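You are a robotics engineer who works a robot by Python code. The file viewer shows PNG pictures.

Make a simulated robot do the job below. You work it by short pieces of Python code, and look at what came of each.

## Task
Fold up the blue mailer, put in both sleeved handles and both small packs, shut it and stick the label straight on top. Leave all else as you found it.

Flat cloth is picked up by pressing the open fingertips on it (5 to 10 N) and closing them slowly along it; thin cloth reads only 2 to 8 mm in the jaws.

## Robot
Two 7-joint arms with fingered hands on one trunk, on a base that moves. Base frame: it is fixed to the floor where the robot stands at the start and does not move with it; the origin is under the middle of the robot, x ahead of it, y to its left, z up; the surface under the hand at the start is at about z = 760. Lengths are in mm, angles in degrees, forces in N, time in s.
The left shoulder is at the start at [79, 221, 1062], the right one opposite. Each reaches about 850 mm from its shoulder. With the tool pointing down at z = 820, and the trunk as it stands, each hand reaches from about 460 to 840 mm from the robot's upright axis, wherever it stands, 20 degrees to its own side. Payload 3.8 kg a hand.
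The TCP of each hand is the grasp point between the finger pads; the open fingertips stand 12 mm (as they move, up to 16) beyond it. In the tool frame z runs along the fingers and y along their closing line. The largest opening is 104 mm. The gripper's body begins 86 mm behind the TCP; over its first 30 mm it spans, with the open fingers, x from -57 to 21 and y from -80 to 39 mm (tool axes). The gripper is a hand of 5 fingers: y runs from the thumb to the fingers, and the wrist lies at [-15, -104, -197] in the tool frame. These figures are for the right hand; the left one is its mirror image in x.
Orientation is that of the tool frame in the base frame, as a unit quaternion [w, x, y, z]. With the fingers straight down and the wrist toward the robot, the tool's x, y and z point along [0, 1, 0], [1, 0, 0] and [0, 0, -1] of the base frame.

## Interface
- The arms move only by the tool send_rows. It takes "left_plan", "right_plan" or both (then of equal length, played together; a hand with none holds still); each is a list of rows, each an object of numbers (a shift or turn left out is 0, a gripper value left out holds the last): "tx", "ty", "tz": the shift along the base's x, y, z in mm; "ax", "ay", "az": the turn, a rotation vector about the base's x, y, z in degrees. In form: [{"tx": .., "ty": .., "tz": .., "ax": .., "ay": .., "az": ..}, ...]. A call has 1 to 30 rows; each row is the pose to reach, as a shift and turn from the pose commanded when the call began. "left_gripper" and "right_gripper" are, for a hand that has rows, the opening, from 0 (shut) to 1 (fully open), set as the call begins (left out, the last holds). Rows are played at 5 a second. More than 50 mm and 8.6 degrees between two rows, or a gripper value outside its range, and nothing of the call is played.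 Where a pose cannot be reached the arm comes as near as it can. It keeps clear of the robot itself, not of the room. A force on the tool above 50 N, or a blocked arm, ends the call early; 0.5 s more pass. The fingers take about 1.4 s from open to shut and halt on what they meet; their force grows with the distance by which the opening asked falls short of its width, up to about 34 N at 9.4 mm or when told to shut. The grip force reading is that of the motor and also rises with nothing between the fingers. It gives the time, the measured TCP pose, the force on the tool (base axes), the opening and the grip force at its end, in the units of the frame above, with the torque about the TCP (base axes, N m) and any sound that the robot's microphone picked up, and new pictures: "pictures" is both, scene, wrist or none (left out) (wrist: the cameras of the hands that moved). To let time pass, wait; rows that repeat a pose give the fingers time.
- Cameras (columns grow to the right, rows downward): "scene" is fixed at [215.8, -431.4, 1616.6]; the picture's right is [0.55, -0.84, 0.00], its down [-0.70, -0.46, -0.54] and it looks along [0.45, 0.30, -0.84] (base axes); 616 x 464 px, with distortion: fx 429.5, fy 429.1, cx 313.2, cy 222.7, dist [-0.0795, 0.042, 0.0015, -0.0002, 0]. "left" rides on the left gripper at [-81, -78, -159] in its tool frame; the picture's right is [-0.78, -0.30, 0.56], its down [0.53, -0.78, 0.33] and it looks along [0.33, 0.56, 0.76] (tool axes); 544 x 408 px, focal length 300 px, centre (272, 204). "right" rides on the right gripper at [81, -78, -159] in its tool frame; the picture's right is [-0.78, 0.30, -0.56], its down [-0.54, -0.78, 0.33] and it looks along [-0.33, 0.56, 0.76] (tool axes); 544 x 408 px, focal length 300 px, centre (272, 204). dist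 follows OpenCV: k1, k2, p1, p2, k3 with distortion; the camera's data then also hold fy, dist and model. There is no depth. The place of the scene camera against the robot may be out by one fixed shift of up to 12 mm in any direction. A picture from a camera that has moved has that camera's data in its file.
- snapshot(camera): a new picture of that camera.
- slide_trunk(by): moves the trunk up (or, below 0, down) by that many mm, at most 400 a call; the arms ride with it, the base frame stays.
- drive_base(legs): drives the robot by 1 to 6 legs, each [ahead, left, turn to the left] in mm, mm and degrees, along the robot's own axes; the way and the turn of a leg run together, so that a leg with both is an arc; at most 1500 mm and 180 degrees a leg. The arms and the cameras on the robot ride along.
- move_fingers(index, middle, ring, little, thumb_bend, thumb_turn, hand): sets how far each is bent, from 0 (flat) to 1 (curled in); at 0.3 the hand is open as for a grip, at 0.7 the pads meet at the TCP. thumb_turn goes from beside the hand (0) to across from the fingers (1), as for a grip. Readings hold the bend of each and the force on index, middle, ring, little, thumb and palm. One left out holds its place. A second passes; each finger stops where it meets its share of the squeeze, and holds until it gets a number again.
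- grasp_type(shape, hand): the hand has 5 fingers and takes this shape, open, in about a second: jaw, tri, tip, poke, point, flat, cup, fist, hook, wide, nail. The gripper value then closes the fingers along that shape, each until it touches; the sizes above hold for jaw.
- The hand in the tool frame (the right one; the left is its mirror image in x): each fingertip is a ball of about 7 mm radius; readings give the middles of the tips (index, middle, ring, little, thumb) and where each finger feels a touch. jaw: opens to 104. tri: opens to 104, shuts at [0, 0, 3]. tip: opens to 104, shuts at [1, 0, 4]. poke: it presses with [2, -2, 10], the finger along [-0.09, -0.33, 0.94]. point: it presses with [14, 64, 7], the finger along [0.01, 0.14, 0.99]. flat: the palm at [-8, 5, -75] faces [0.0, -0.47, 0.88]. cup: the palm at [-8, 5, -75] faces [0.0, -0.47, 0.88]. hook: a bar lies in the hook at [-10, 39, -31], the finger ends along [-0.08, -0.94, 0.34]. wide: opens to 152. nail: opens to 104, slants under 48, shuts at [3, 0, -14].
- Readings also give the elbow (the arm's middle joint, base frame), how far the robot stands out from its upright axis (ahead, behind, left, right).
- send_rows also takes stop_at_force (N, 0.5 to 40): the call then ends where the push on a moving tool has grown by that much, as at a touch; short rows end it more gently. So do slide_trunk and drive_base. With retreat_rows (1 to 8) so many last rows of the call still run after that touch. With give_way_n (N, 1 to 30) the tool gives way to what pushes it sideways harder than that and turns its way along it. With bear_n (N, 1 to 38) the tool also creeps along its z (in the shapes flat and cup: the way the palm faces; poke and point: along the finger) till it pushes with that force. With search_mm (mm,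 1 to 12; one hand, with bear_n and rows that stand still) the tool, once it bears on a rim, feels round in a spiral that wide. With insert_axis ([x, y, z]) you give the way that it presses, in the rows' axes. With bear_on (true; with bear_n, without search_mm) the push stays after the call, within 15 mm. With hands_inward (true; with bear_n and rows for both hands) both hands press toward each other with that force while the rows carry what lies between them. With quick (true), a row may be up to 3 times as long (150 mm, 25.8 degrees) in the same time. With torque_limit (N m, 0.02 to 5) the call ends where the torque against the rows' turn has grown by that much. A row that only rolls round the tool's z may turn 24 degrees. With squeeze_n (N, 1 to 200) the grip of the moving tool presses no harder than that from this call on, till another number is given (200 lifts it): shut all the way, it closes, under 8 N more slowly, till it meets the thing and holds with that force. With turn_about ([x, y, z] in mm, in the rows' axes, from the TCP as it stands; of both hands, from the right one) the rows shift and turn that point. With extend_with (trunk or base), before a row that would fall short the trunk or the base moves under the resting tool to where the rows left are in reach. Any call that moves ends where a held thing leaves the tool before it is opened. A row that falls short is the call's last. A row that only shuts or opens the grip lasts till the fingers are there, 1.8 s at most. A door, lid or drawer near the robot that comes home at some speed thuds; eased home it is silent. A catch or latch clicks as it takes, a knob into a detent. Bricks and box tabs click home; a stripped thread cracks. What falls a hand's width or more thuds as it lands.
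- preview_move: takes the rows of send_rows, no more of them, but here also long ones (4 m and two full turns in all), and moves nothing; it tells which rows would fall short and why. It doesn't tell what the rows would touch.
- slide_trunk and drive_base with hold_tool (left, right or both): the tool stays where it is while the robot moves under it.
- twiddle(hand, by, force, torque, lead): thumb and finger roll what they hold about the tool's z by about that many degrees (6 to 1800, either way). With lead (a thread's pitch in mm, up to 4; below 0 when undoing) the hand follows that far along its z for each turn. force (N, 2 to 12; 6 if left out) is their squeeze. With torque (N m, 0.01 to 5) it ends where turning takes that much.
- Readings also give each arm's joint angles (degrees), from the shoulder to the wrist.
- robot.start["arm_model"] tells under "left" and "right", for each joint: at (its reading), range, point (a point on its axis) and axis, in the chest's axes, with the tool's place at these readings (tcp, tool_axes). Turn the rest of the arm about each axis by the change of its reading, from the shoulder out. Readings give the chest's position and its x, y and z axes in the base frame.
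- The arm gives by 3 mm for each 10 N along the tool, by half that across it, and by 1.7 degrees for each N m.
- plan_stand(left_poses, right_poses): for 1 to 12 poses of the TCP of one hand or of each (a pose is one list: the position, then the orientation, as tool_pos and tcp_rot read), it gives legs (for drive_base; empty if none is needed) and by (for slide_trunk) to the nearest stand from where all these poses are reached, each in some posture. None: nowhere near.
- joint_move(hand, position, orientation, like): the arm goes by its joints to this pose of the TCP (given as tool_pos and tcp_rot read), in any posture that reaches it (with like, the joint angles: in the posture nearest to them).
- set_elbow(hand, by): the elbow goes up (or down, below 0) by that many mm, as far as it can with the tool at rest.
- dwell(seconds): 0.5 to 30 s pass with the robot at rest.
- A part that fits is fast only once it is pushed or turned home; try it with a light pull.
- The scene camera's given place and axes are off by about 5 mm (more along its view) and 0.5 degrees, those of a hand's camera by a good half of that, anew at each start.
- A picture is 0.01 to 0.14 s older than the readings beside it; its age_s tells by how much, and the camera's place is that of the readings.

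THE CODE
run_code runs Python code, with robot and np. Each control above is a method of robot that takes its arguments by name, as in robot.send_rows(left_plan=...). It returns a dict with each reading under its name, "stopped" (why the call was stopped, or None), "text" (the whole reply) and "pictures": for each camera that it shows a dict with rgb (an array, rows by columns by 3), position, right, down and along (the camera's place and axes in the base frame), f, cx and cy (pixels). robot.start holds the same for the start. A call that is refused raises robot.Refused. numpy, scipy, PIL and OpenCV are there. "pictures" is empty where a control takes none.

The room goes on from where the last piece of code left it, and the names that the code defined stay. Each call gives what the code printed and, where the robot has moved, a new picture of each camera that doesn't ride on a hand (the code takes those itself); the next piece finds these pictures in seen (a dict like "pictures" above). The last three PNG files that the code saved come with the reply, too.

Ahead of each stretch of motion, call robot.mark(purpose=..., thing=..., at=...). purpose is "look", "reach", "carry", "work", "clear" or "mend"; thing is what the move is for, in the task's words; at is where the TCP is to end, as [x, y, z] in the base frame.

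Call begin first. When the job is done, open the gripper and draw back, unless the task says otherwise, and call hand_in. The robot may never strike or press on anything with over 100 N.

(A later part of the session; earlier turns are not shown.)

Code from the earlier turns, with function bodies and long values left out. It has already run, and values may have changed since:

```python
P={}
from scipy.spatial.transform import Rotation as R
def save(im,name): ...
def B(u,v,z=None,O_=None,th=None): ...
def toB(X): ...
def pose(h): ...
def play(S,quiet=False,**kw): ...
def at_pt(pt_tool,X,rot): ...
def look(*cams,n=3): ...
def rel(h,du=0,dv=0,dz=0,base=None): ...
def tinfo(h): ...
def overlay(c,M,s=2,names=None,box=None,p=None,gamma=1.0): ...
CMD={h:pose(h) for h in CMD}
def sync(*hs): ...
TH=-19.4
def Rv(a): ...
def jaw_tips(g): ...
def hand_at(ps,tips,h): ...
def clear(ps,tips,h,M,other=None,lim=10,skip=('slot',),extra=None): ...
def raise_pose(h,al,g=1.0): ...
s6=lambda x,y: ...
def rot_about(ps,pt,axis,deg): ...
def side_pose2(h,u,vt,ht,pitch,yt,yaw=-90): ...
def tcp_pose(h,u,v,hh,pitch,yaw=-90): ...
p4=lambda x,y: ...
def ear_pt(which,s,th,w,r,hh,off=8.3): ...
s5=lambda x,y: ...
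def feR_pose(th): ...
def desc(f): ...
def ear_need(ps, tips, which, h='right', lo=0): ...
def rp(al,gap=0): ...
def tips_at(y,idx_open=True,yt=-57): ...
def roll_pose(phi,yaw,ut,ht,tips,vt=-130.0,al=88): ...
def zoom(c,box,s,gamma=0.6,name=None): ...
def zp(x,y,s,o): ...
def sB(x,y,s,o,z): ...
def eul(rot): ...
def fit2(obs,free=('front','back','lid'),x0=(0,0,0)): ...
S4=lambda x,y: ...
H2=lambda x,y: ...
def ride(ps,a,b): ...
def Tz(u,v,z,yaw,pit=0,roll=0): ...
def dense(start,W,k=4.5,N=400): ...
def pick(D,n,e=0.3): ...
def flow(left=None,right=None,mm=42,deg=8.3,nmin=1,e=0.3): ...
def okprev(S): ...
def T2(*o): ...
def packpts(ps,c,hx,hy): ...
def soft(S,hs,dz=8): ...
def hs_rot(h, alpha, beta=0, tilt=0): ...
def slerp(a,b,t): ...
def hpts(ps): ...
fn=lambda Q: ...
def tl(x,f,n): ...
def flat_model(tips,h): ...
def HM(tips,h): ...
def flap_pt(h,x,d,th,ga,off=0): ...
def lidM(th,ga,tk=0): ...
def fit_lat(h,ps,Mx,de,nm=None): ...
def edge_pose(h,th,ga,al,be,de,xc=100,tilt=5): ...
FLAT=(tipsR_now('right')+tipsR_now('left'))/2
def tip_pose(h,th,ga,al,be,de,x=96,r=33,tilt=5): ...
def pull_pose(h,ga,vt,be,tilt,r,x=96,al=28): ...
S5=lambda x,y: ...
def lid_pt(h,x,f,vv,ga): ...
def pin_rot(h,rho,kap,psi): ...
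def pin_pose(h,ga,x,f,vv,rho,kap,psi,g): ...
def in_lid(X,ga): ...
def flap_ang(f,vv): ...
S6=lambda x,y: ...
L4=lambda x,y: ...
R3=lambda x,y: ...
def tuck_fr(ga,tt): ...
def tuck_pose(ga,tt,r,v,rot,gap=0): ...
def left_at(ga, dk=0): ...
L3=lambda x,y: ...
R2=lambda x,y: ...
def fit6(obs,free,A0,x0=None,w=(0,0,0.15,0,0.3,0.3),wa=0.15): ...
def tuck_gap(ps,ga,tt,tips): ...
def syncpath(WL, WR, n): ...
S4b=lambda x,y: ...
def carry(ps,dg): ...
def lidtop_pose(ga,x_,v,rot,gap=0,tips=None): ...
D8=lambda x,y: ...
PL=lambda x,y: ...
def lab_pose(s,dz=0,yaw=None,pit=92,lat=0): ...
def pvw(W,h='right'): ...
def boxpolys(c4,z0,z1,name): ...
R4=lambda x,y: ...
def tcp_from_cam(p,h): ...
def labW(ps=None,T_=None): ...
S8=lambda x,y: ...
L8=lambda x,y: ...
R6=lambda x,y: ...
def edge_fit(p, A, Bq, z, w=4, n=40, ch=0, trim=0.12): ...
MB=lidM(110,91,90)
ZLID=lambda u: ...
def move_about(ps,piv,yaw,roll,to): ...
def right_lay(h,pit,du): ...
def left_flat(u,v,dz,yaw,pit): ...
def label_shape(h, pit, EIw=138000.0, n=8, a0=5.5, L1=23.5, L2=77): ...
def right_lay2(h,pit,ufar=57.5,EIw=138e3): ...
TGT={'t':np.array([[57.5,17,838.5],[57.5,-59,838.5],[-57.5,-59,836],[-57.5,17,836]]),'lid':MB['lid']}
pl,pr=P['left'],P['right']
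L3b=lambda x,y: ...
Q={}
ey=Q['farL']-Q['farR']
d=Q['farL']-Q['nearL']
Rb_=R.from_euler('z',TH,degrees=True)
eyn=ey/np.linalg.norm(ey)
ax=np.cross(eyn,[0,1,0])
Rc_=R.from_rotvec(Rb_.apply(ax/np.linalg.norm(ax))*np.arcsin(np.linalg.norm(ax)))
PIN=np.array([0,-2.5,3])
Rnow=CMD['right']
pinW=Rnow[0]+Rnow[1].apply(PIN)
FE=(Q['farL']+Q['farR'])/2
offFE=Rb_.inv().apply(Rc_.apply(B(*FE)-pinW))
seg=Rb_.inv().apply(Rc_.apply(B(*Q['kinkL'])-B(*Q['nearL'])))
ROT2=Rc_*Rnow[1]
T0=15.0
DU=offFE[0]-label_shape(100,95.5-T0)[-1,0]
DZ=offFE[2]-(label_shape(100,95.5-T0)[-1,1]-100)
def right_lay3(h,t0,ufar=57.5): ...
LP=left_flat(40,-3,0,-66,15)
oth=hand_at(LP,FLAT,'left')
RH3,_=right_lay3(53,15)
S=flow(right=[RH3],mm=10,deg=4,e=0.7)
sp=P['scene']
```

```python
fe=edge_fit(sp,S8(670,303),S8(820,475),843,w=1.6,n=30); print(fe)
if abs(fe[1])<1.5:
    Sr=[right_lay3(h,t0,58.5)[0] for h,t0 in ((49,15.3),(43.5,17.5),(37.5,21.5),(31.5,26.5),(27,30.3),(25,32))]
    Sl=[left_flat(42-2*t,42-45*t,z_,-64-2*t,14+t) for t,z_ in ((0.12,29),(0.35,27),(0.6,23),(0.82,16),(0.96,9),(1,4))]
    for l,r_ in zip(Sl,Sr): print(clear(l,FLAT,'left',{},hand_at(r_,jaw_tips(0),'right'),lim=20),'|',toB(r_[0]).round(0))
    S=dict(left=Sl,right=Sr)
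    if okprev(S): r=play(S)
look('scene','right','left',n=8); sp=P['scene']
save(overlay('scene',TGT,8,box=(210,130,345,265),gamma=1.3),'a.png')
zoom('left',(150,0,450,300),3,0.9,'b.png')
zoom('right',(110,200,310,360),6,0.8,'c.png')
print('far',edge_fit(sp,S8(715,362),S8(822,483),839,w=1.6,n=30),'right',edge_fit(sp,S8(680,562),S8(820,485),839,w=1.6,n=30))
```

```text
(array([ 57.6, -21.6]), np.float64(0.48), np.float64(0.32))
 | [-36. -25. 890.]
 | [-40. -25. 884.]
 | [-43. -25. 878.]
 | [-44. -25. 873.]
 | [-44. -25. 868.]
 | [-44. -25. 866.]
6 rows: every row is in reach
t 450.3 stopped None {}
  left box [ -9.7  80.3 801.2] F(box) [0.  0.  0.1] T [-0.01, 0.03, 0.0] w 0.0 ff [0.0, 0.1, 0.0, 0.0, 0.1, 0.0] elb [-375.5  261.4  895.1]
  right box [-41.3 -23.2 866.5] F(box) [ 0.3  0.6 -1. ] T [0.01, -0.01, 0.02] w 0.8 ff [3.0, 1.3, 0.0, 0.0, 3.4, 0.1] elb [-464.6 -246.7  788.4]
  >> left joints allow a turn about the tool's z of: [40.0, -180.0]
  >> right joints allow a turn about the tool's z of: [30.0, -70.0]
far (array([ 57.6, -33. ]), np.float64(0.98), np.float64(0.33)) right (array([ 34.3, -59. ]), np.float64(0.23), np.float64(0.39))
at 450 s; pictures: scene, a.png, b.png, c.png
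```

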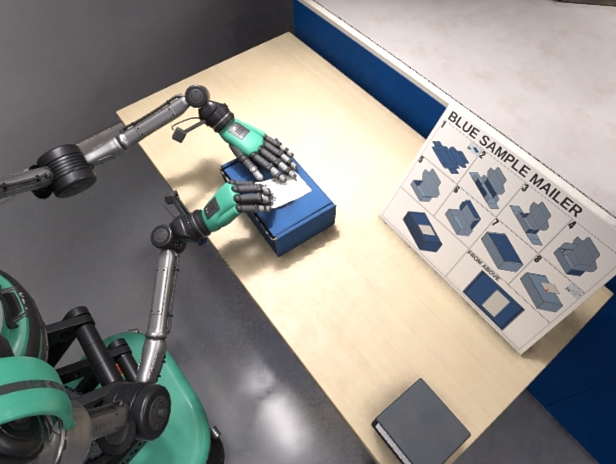

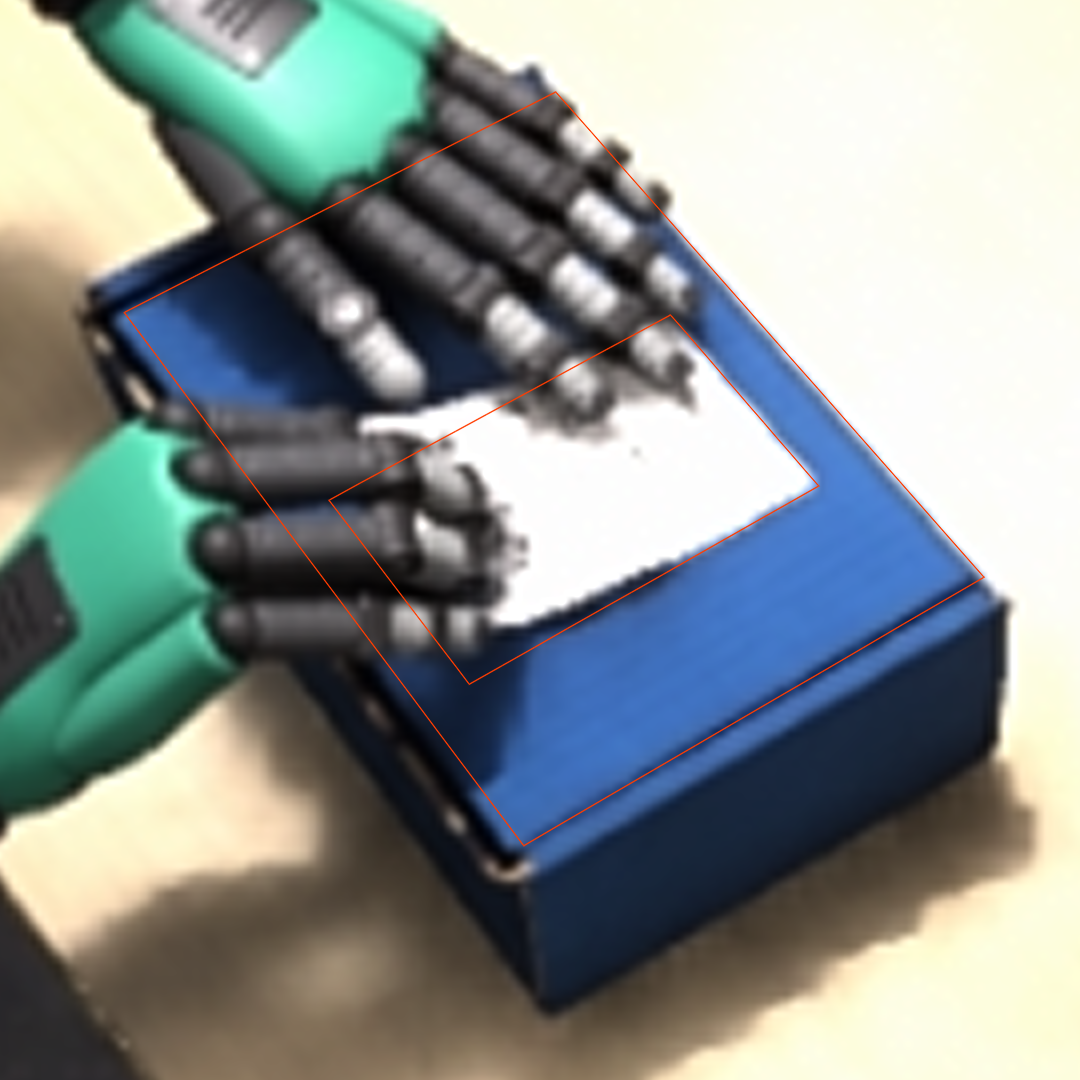

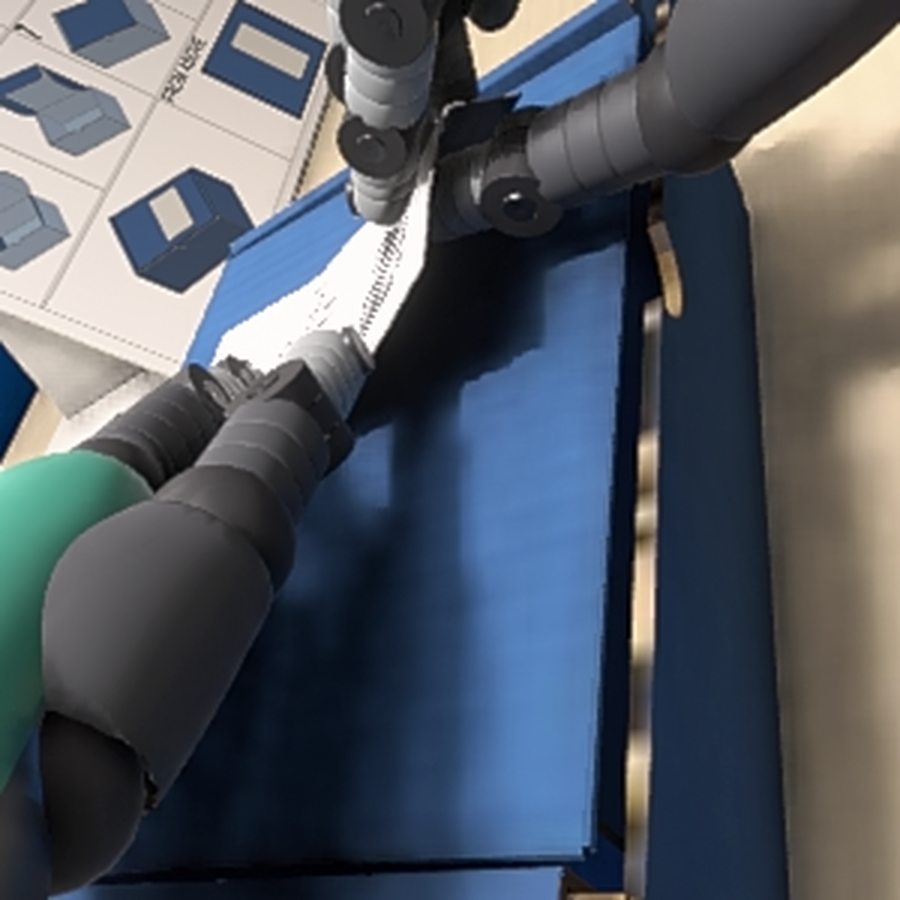

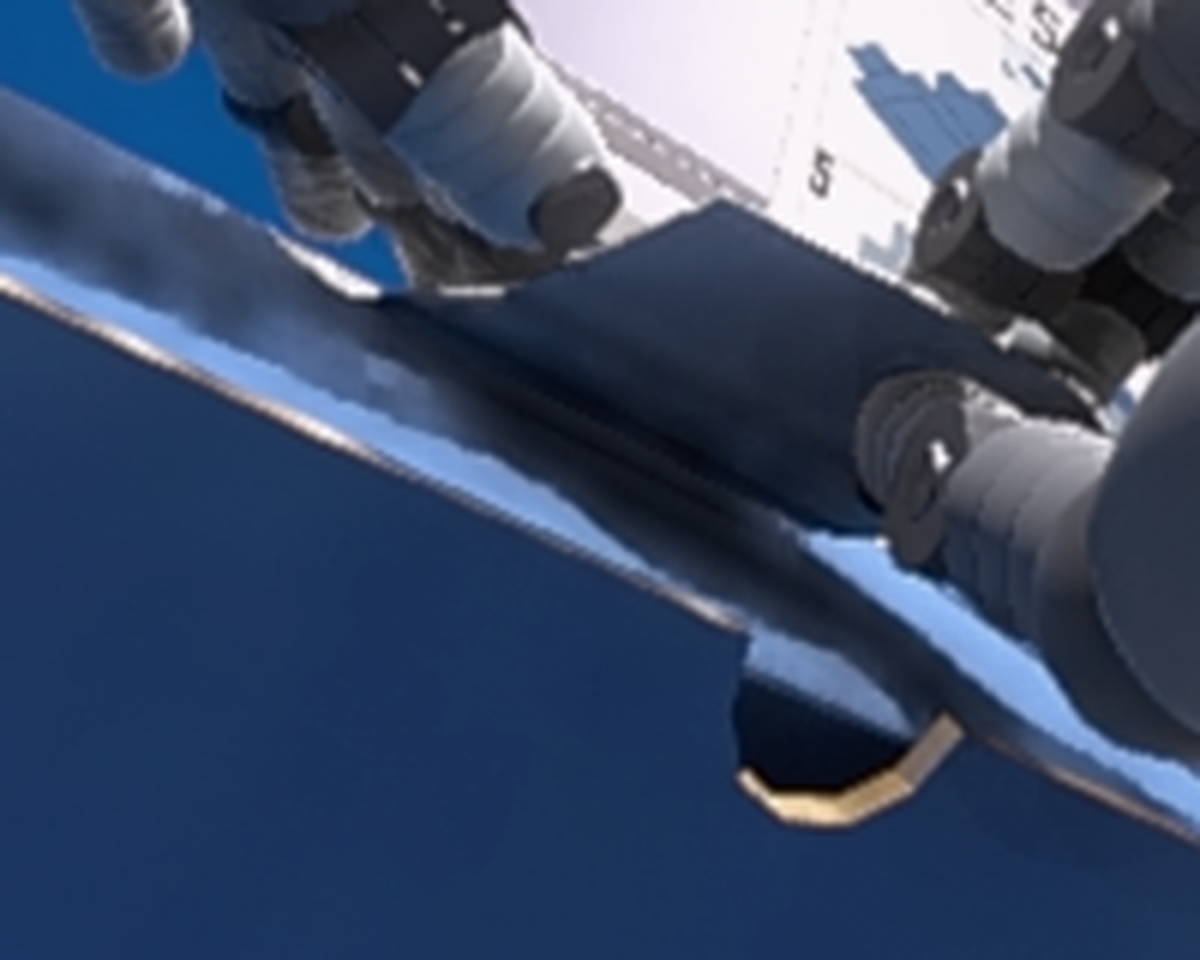

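```python
tgt=left_flat(40,-3,0,-66,15)
robot.mark(purpose='work',thing='label',at=tgt[0].round(0).tolist())
r=play(dict(left=[left_flat(40,-3,0,-66,15)]*7),bear_n=13,insert_axis=[0,0,-1],bear_on=True); tinfo('left')
if not r['stopped'] and r['left_force'][2]>8:
    robot.mark(purpose='clear',thing='label',at=rel('right',-45,0,6)[0].round(0).tolist())
    r=play(dict(right=[CMD['right']]),right_gripper=0.13,squeeze_n=200); tinfo('right')
look('scene','right','left',n=6); sp=P['scene']
save(overlay('scene',TGT,8,box=(210,130,345,265),gamma=1.3),'a.png')
zoom('left',(150,0,450,300),3,0.9,'b.png')
zoom('right',(110,200,310,360),6,0.8,'c.png')
```

```text
t 452.2 stopped None {}
  left box [ -7.9  80.2 790.6] F(box) [ 0.1 -0.3 12.7] T [-1.12, -0.15, 0.02] w 0.0 ff [3.1, 6.3, 3.1, 0.0, 0.1, 0.0] elb [-377.8  259.   891.5]
  right box [-42.4 -23.4 864.6] F(box) [ 1.1  1.2 -0.5] T [-0.02, -0.01, -0.01] w 1.7 ff [1.8, 1.0, 0.1, 0.0, 3.0, 0.0] elb [-464.6 -246.7  788.4]
  >> left joints allow a turn about the tool's z of: [40.0, -180.0]
    left index tip [ 15.5  -2.9 842.9] tool [-11.9  96.9 -25.4] touch (array([ 14.1,  -2.7, 838. ]), 'rel', array([-1.4,  0.2, -4.9]))
    left middle tip [ 41.   -4.3 843.7] tool [ 10.9 108.2 -22.8] touch (array([ 40.9,  -4.6, 838.4]), 'rel', array([-0.2, -0.3, -5.4]))
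    left ring tip [ 57.5  14.1 843.3] tool [ 33.4  98.3 -25.3] touch (array([ 56.7,  13.2, 838.2]), 'rel', array([-0.8, -0.9, -5.2]))
    left thumb tip [-29.9  28.  852.2] tool [-40.9  55.1 -47.9] touch None
t 453.7 stopped None {}
  left box [ -7.9  79.4 791.8] F(box) [ 0.3 -0.2 13.9] T [-1.18, -0.18, 0.06] w 96.1 ff [3.0, 6.9, 4.1, 0.1, 0.0, 0.1] elb [-381.5  258.   888.7]
  right box [-42.5 -23.8 864.7] F(box) [ 1.9 -0.4 -0.4] T [0.0, -0.01, 0.03] w 13.2 ff [0.1, 0.1, 0.0, 0.1, 0.7, 0.0] elb [-464.6 -246.7  788.4]
  >> right joints allow a turn about the tool's z of: [30.0, -70.0]
    right index tip [-35.  -18.8 871.6] tool [6.5 8.7 3.3] touch None
    right thumb tip [-45.6 -22.1 847.8] tool [  0.9 -17.    3.1] touch (array([-44.8, -22.3, 854.9]), 'rel', array([ 0.8, -0.2,  7.1]))
at 454 s; pictures: scene, a.png, b.png, c.png
```

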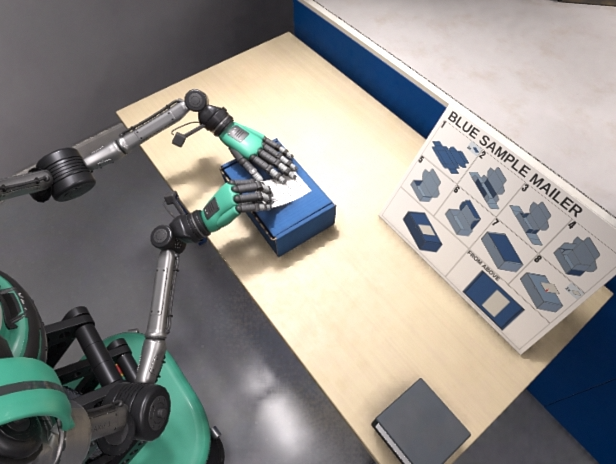

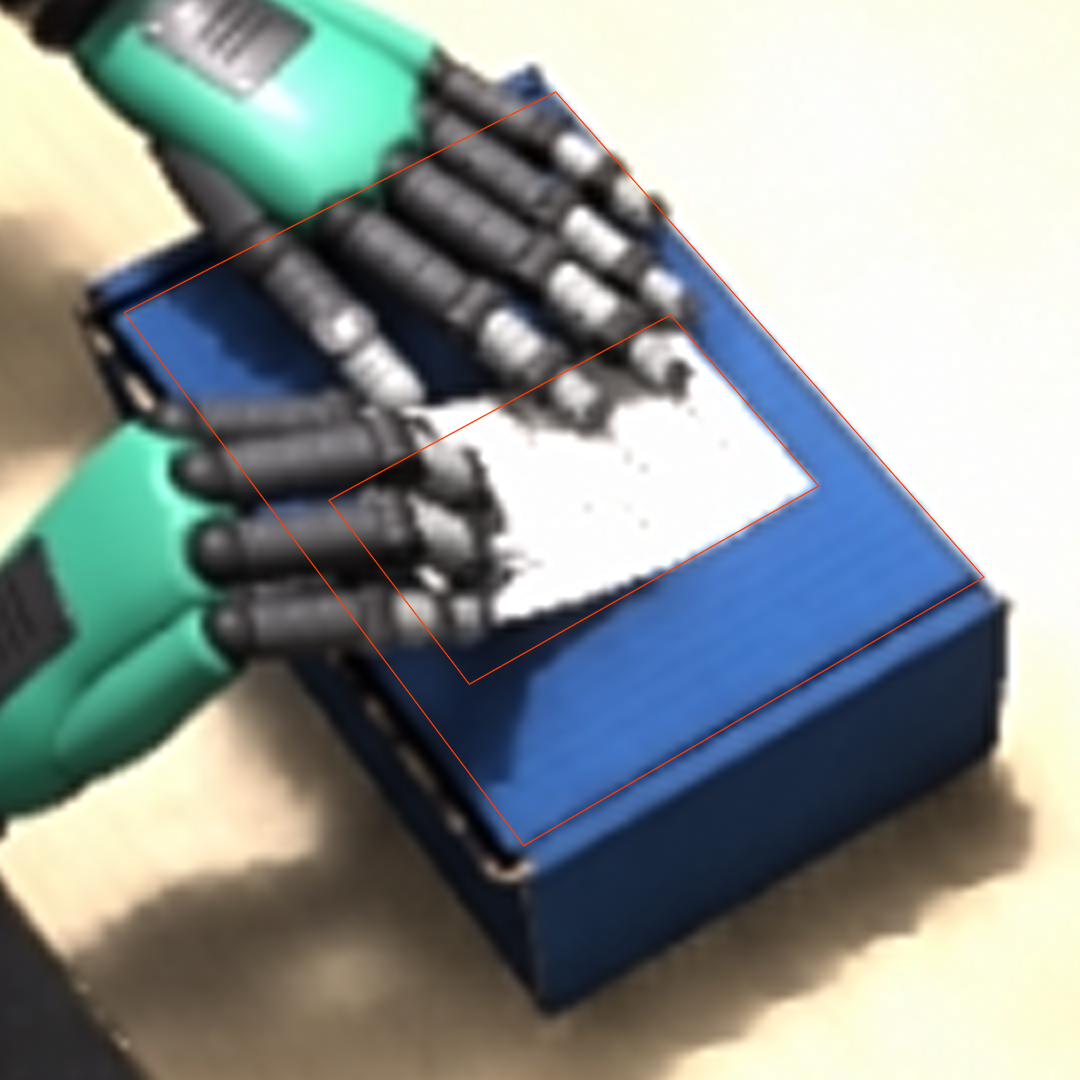

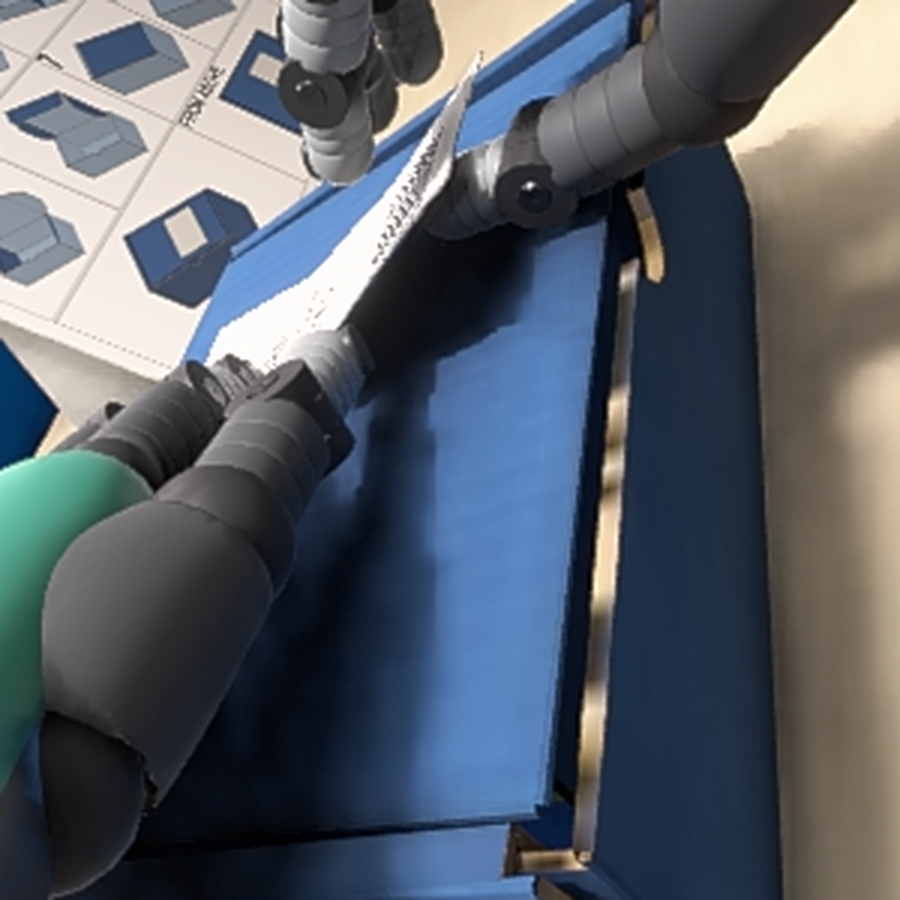

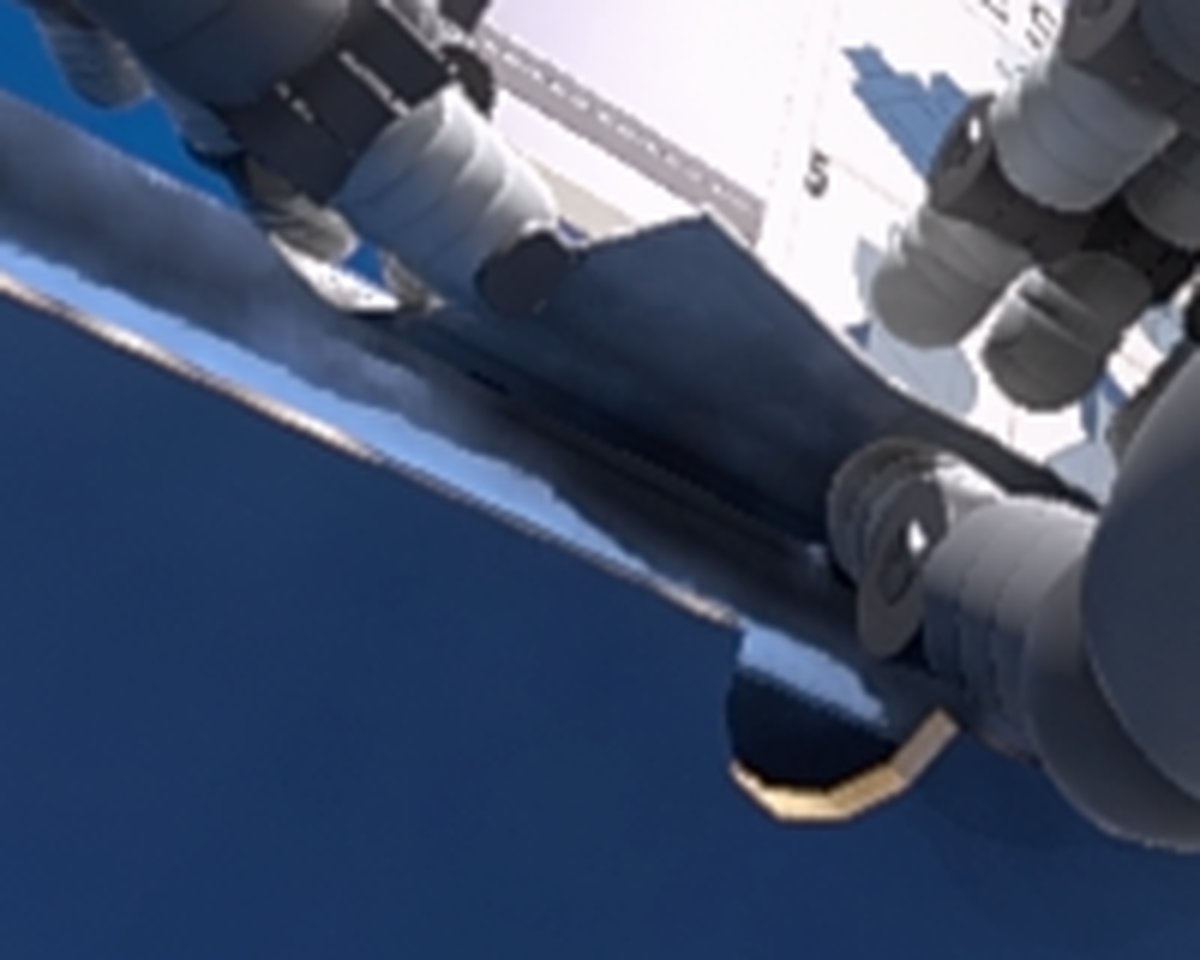

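```python
Sr=[rel('right',-d,0,z_) for d,z_ in ((4,0.5),(9,1.5),(15,2.5),(22,3.5),(30,4.5))]
r=play(dict(right=Sr),stop_at_force=7); tinfo('right')
look('scene','right','left',n=6); sp=P['scene']
save(overlay('scene',TGT,8,box=(210,130,345,265),gamma=1.3),'a.png')
zoom('left',(150,0,450,300),3,0.9,'b.png')
zoom('right',(110,200,310,360),6,0.8,'c.png')
```

```text
t 455.0 stopped stopped in row 4 (right hand): the force on the tool changed by as much as was asked; the commanded pose now lies on the row's line, as far along as the tool got {}
  left box [-10.9  79.4 793.8] F(box) [-1.6  0.3 13.7] T [-1.28, -0.22, -0.19] w 0.2 ff [1.8, 9.3, 2.3, 0.0, 0.1, 0.0] elb [-383.8  258.3  890.6]
  right box [-49.5 -24.2 866.7] F(box) [0.3 1.2 0.6] T [-0.01, 0.02, 0.01] w 12.1 ff [0.0, 0.0, 0.0, 0.0, 1.1, 0.0] elb [-464.5 -251.8  787.9]
  >> right joints allow a turn about the tool's z of: [30.0, -70.0]
  >> stopped in row 4 (right hand): the force on the tool changed by as much as was asked; the commanded pose now lies on the row's line, as far along as the tool got
    right index tip [-42.1 -19.1 873.6] tool [6.5 8.7 3.3] touch None
    right thumb tip [-53.4 -22.5 853.9] tool [  0.7 -13.4   0.9] touch (array([-49.4, -22.6, 860.6]), 'rel', array([ 4. , -0.1,  6.7]))
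at 455 s; pictures: scene, a.png, b.png, c.png
```

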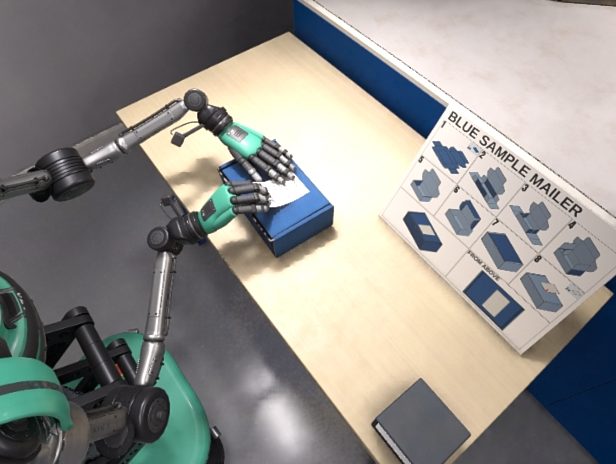

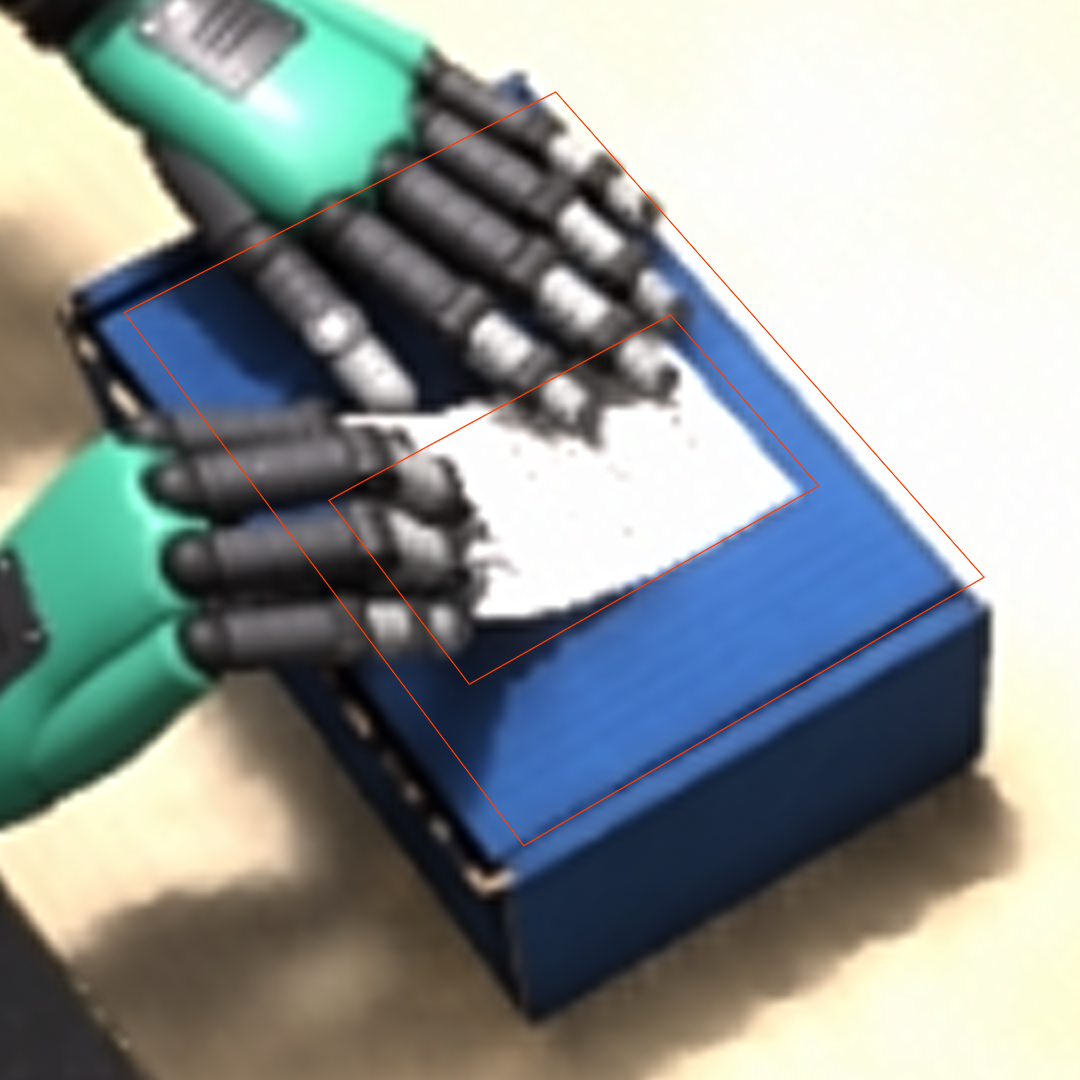

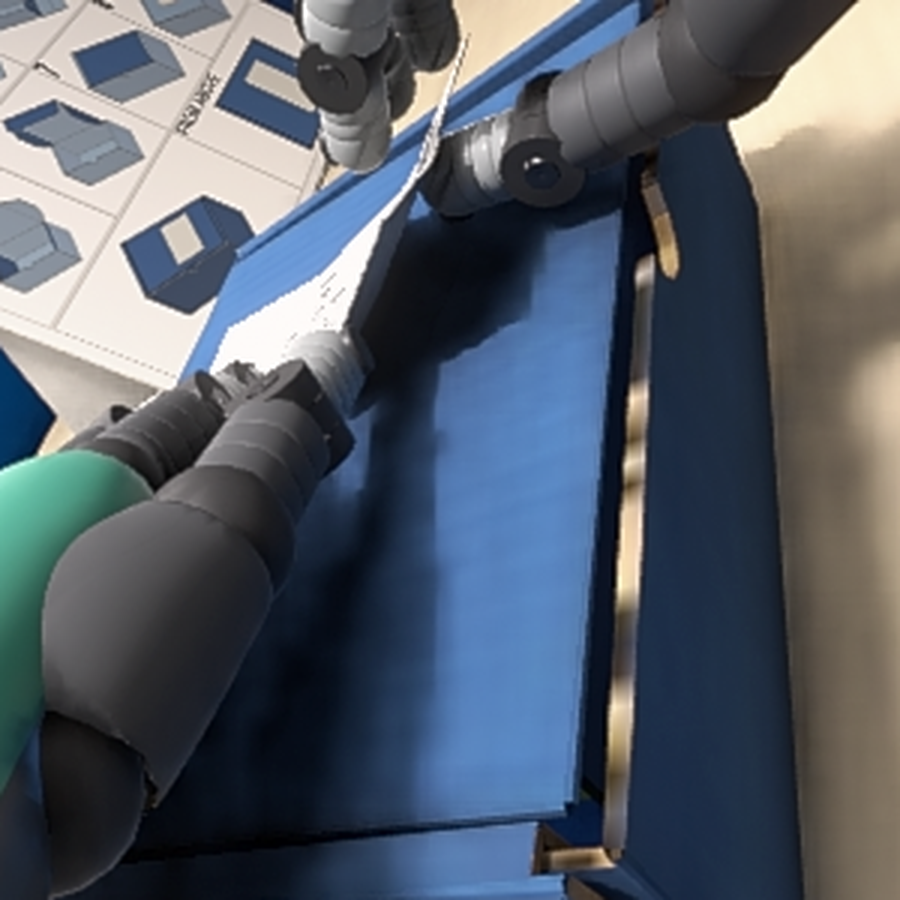

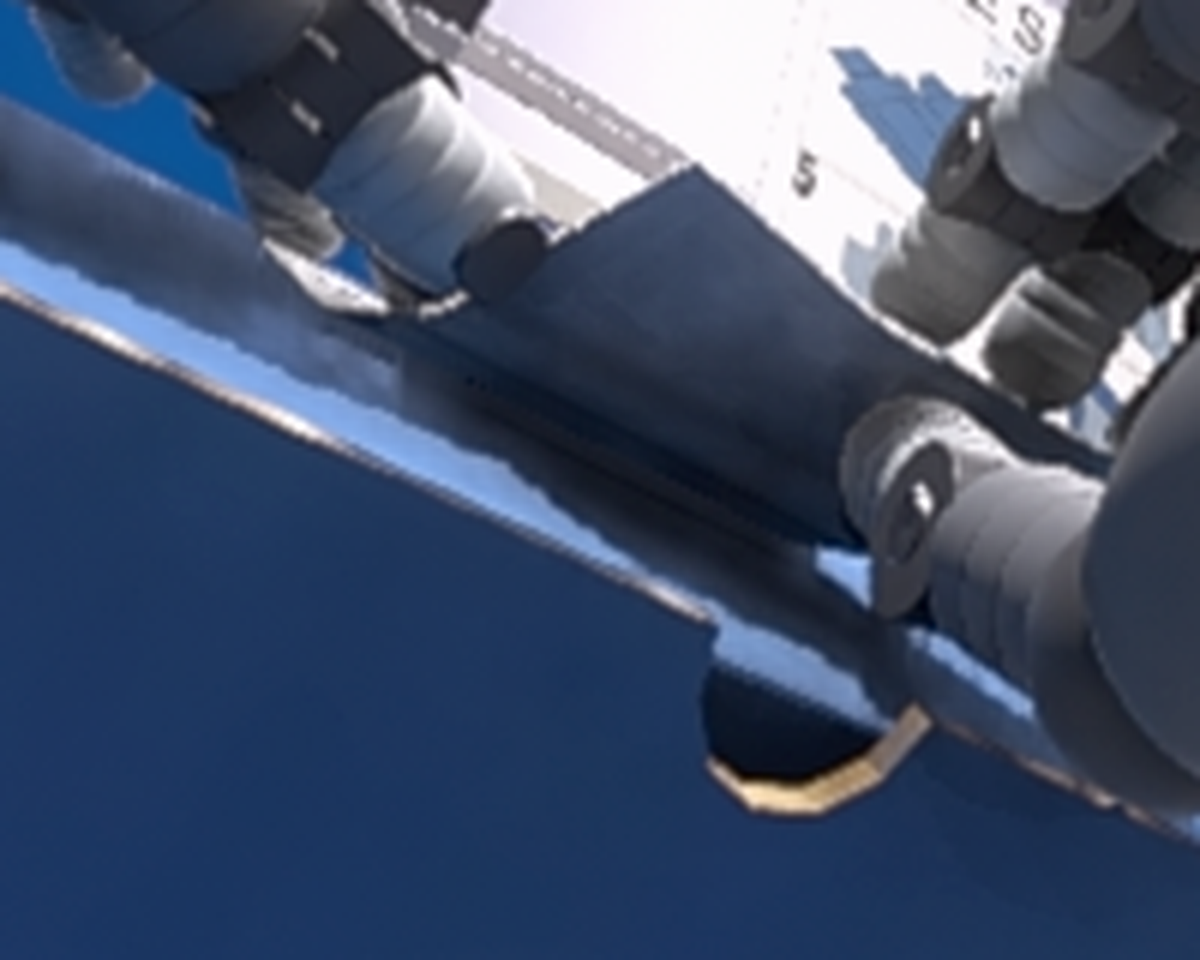

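```python
pl,pr=P['left'],P['right']; R6b=lambda x,y: zp(x,y,6,(110,200))
print('thumb joint',T2((pl,L3b(540,172)),(pr,R6b(918,500))))
print('notch L top',T2((pl,L3b(645,258)),(pr,R6b(712,618))),'notch R top',T2((pl,L3b(648,178)),(pr,R6b(925,715))))
print('label nearL',T2((pl,L3b(405,215)),(pr,R6b(692,166))))
print('back edge',edge_fit(sp,S8(700,280),S8(975,595),838.5,w=1.8),'right base',edge_fit(sp,S8(535,1020),S8(982,757),761,w=2.5))
print('far',edge_fit(sp,S8(690,365),S8(803,492),839,w=1.6,n=30),'right',edge_fit(sp,S8(640,580),S8(800,492),839,w=1.6,n=30))
zoom('left',(230,0,400,130),7,0.8,'b.png')
zoom('right',(190,220,330,360),8,0.6,'c.png')
```

```text
thumb joint (array([-73.8, -10.2, 852.4]), np.float64(0.8))
notch L top (array([-88.7,  12.6, 838.4]), np.float64(0.1)) notch R top (array([-89. , -10.4, 839.1]), np.float64(0.6))
label nearL (array([-61. ,  19.1, 869.3]), np.float64(0.6))
back edge (array([ 71.2, -47.8]), np.float64(-0.05), np.float64(0.22)) right base (array([  -5. , -120.9]), np.float64(-0.03), np.float64(0.25))
far (array([ 51.5, -31.2]), np.float64(0.49), np.float64(0.28)) right (array([ 24.8, -59.3]), np.float64(0.73), np.float64(0.42))
at 455 s; pictures: b.png, c.png
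```

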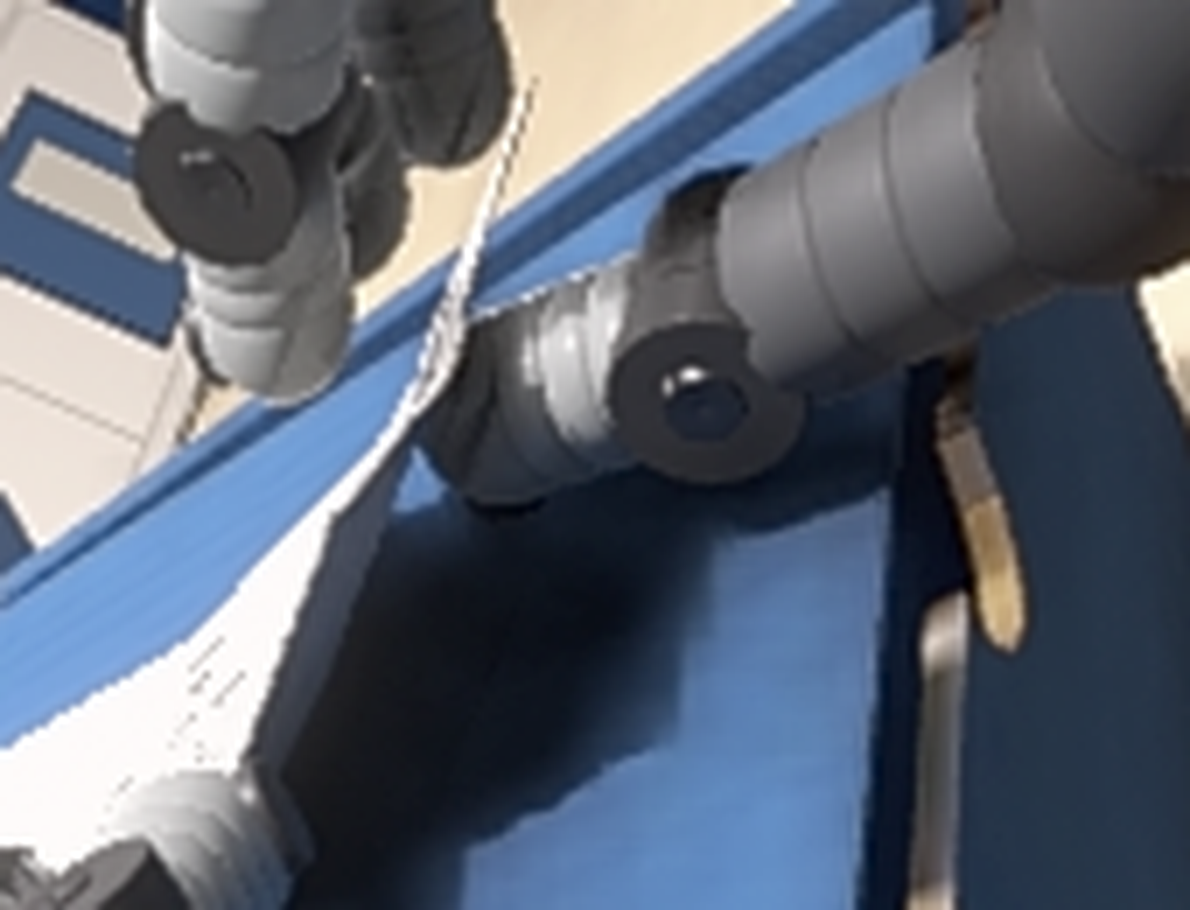

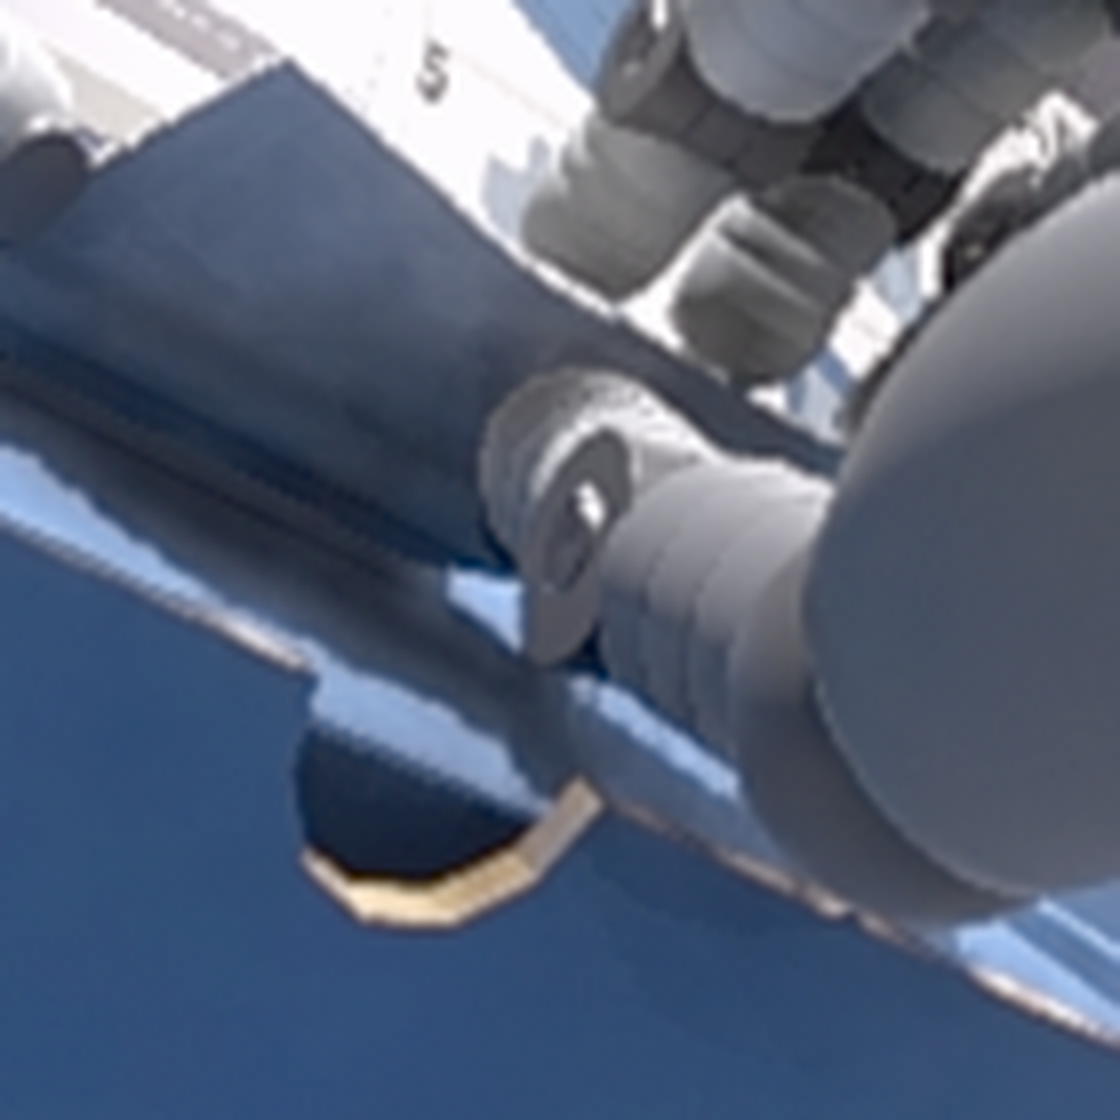

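```python
sync('right'); R0_=CMD['right']; bond=np.array([-49.4,-22.6,860.6])
def rolled(a,du=0,dz=0,yaw=0):
    Rr=R.from_rotvec([0,0,np.radians(yaw)])*R.from_rotvec(Rb_.apply([0,1,0])*np.radians(a)); pv=B(*bond)
    return (B(*(bond+[du,0,dz]))+Rr.apply(R0_[0]-pv),Rr*R0_[1])
MB=lidM(110,91,90); MB={k:v+[-5.3,0,0] for k,v in MB.items()}
oth=hand_at(pose('left'),FLAT,'left')
Sr=[rolled(a,du,dz,yw) for a,du,dz,yw in ((5,0,0,0.5),(12,-0.3,-0.3,1),(20,-0.6,-0.7,2),(28,-1,-1.2,3),(36,-1.3,-1.8,4),(44,-1.7,-2.4,5),(52,-2,-3,6),(58,-3,-3.5,7),(60,-7,-4,7),(60,-12,-4,7),(60,-18,-4,7),(60,-24,-3,7))]
for ps in Sr:
    tp=[toB(ps[0]+ps[1].apply(t)).round(0).tolist() for t in jaw_tips(0.13)[[0,2,4]]]
    print(eul(ps[1]),tp,clear(ps,jaw_tips(0.13),'right',MB,oth,lim=14))
okprev(dict(right=Sr))
```

```text
Traceback (most recent call last):
  File "code75", line 13, in hand_at
    def hand_at(ps,tips,h): return {n:np.c_[toBW(ps[0]+ps[1].apply(Q[:,:3])),Q[:,3]] for n,Q in HM(tips,h).items()}
                                                                                                ~~^^^^^^^^
  File "code183", line 21, in HM
    return _HM_jaw(tips,h)
  File "code75", line 8, in HM
    if k not in _HM: _HM[k]=hand_model(tips,h)
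                            ~~~~~~~~~~^^^^^^^^
  File "code74", line 24, in hand_model
    parts[n]=np.vstack([seg(c[0],c[1],10,9),seg(c[1],c[2],9,8),seg(c[2],c[3],8,7.3)])
                        ~~~^^^^^^^^^^^^^^^^
TypeError: 'numpy.ndarray' object is not callable
at 455 s; pictures: none, as the robot has not moved
```

```python
def seg(a,b,r0,r1,step=5):
    n=max(2,int(np.linalg.norm(np.array(b)-a)/step)+1); s=np.linspace(0,1,n)[:,None]
    return np.c_[np.array(a)+(np.array(b,float)-a)*s,r0+(r1-r0)*s]
for ps in Sr:
    tp=[toB(ps[0]+ps[1].apply(t)).round(0).tolist() for t in jaw_tips(0.13)[[0,2,4]]]
    print(eul(ps[1]),tp,clear(ps,jaw_tips(0.13),'right',MB,oth,lim=14))
okprev(dict(right=Sr))
```

```text
yaw -11.2 pitch 63.4 xz -0.5 [[-38.0, -20.0, 877.0], [-48.0, -52.0, 880.0], [-53.0, -23.0, 852.0]] front:thumb 4 lid:thumb 7 tuck:thumb 7
yaw -10.6 pitch 56.5 xz -1.9 [[-37.0, -20.0, 875.0], [-45.0, -52.0, 879.0], [-54.0, -24.0, 852.0]] front:thumb 8 lid:thumb 8 tuck:thumb 10
yaw -9.2 pitch 48.7 xz -3.5 [[-35.0, -20.0, 873.0], [-43.0, -52.0, 878.0], [-56.0, -24.0, 853.0]] front:thumb 11 lid:thumb 8 tuck:thumb 13
yaw -7.6 pitch 40.8 xz -5.0 [[-34.0, -19.0, 870.0], [-40.0, -51.0, 877.0], [-57.0, -24.0, 853.0]] lid:thumb 8
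yaw -5.8 pitch 32.9 xz -6.4 [[-33.0, -19.0, 867.0], [-37.0, -51.0, 875.0], [-58.0, -24.0, 853.0]] lid:thumb 9
yaw -3.8 pitch 24.9 xz -7.7 [[-32.0, -18.0, 864.0], [-35.0, -51.0, 872.0], [-59.0, -24.0, 854.0]] lid:thumb 9
yaw -1.7 pitch 16.9 xz -8.9 [[-32.0, -18.0, 861.0], [-33.0, -50.0, 870.0], [-60.0, -24.0, 855.0]] lid:thumb 10
yaw 0.3 pitch 10.9 xz -9.6 [[-33.0, -18.0, 858.0], [-33.0, -50.0, 868.0], [-61.0, -25.0, 855.0]] lid:thumb 10
yaw 0.6 pitch 8.9 xz -9.8 [[-37.0, -18.0, 857.0], [-36.0, -50.0, 867.0], [-65.0, -25.0, 855.0]] lid:thumb 10
yaw 0.6 pitch 8.9 xz -9.8 [[-42.0, -18.0, 857.0], [-41.0, -50.0, 867.0], [-70.0, -25.0, 855.0]] front:thumb 13 lid:thumb 10 tuck:thumb 12
yaw 0.6 pitch 8.9 xz -9.8 [[-48.0, -18.0, 857.0], [-47.0, -50.0, 867.0], [-76.0, -25.0, 855.0]] front:thumb 9 lid:thumb 10 tuck:thumb 10
yaw 0.6 pitch 8.9 xz -9.8 [[-54.0, -18.0, 858.0], [-53.0, -50.0, 868.0], [-82.0, -25.0, 856.0]] front:thumb 9 lid:thumb 12 tuck:thumb 12
12 rows: every row is in reach
at 455 s; pictures: scene
```

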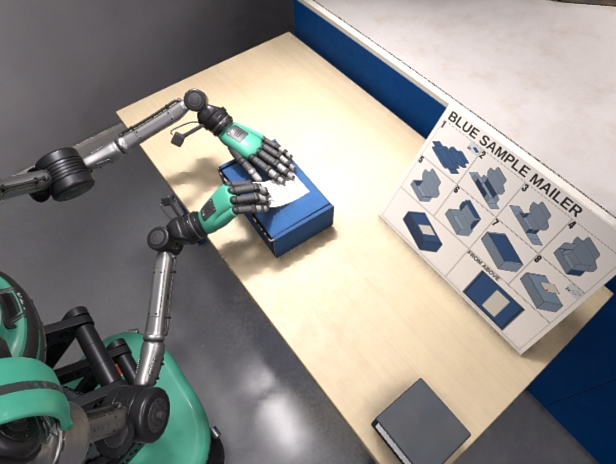

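```python
Sr=[rolled(a,du,dz,0) for a,du,dz in ((5,0,0),(12,-0.3,0),(20,-0.6,0),(28,-1,0),(36,-1.3,0),(44,-1.7,0),(51,-2,0),(56,-3.5,0),(58,-7,0),(58,-12,0),(58,-18,0),(58,-24,1))]
txt=[clear(ps,jaw_tips(0.13),'right',{},oth,lim=8) for ps in Sr]; print(txt)
if not any('other' in t for t in txt) and okprev(dict(right=Sr)):
    robot.mark(purpose='clear',thing='label',at=Sr[-1][0].round(0).tolist())
    r=play(dict(right=Sr),stop_at_force=6); tinfo('right')
look('scene','right','left',n=6); sp=P['scene']
zoom('scene',(200,120,345,265),7,1.3,'a.png')
zoom('left',(150,0,450,300),3,0.9,'b.png')
zoom('right',(110,160,370,380),4,0.8,'c.png')
```

```text
['', '', '', '', '', '', '', '', '', '', '', '']
12 rows: every row is in reach
t 458.7 stopped None {}
  left box [ -9.2  80.1 793.2] F(box) [-3.3  0.7 11. ] T [-1.21, -0.28, -0.24] w 96.3 ff [0.5, 10.4, 0.8, 0.0, 0.1, 0.0] elb [-382.6  259.3  889.8]
  right box [-67.5 -24.2 864.8] F(box) [-0.5 -0.4 -1.2] T [0.02, 0.0, 0.04] w 11.9 ff [0.1, 0.1, 0.0, 0.0, 0.0, 0.0] elb [-356.  -230.8  861.2]
  >> right joints allow a turn about the tool's z of: [40.0, -20.0]
    right index tip [-52.2 -20.5 862.7] tool [ 5.7 14.3  3.9] touch None
    right thumb tip [-81.3 -23.8 859.7] tool [ -0.3 -14.4   2.6] touch None
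at 459 s; pictures: scene, a.png, b.png, c.png
```

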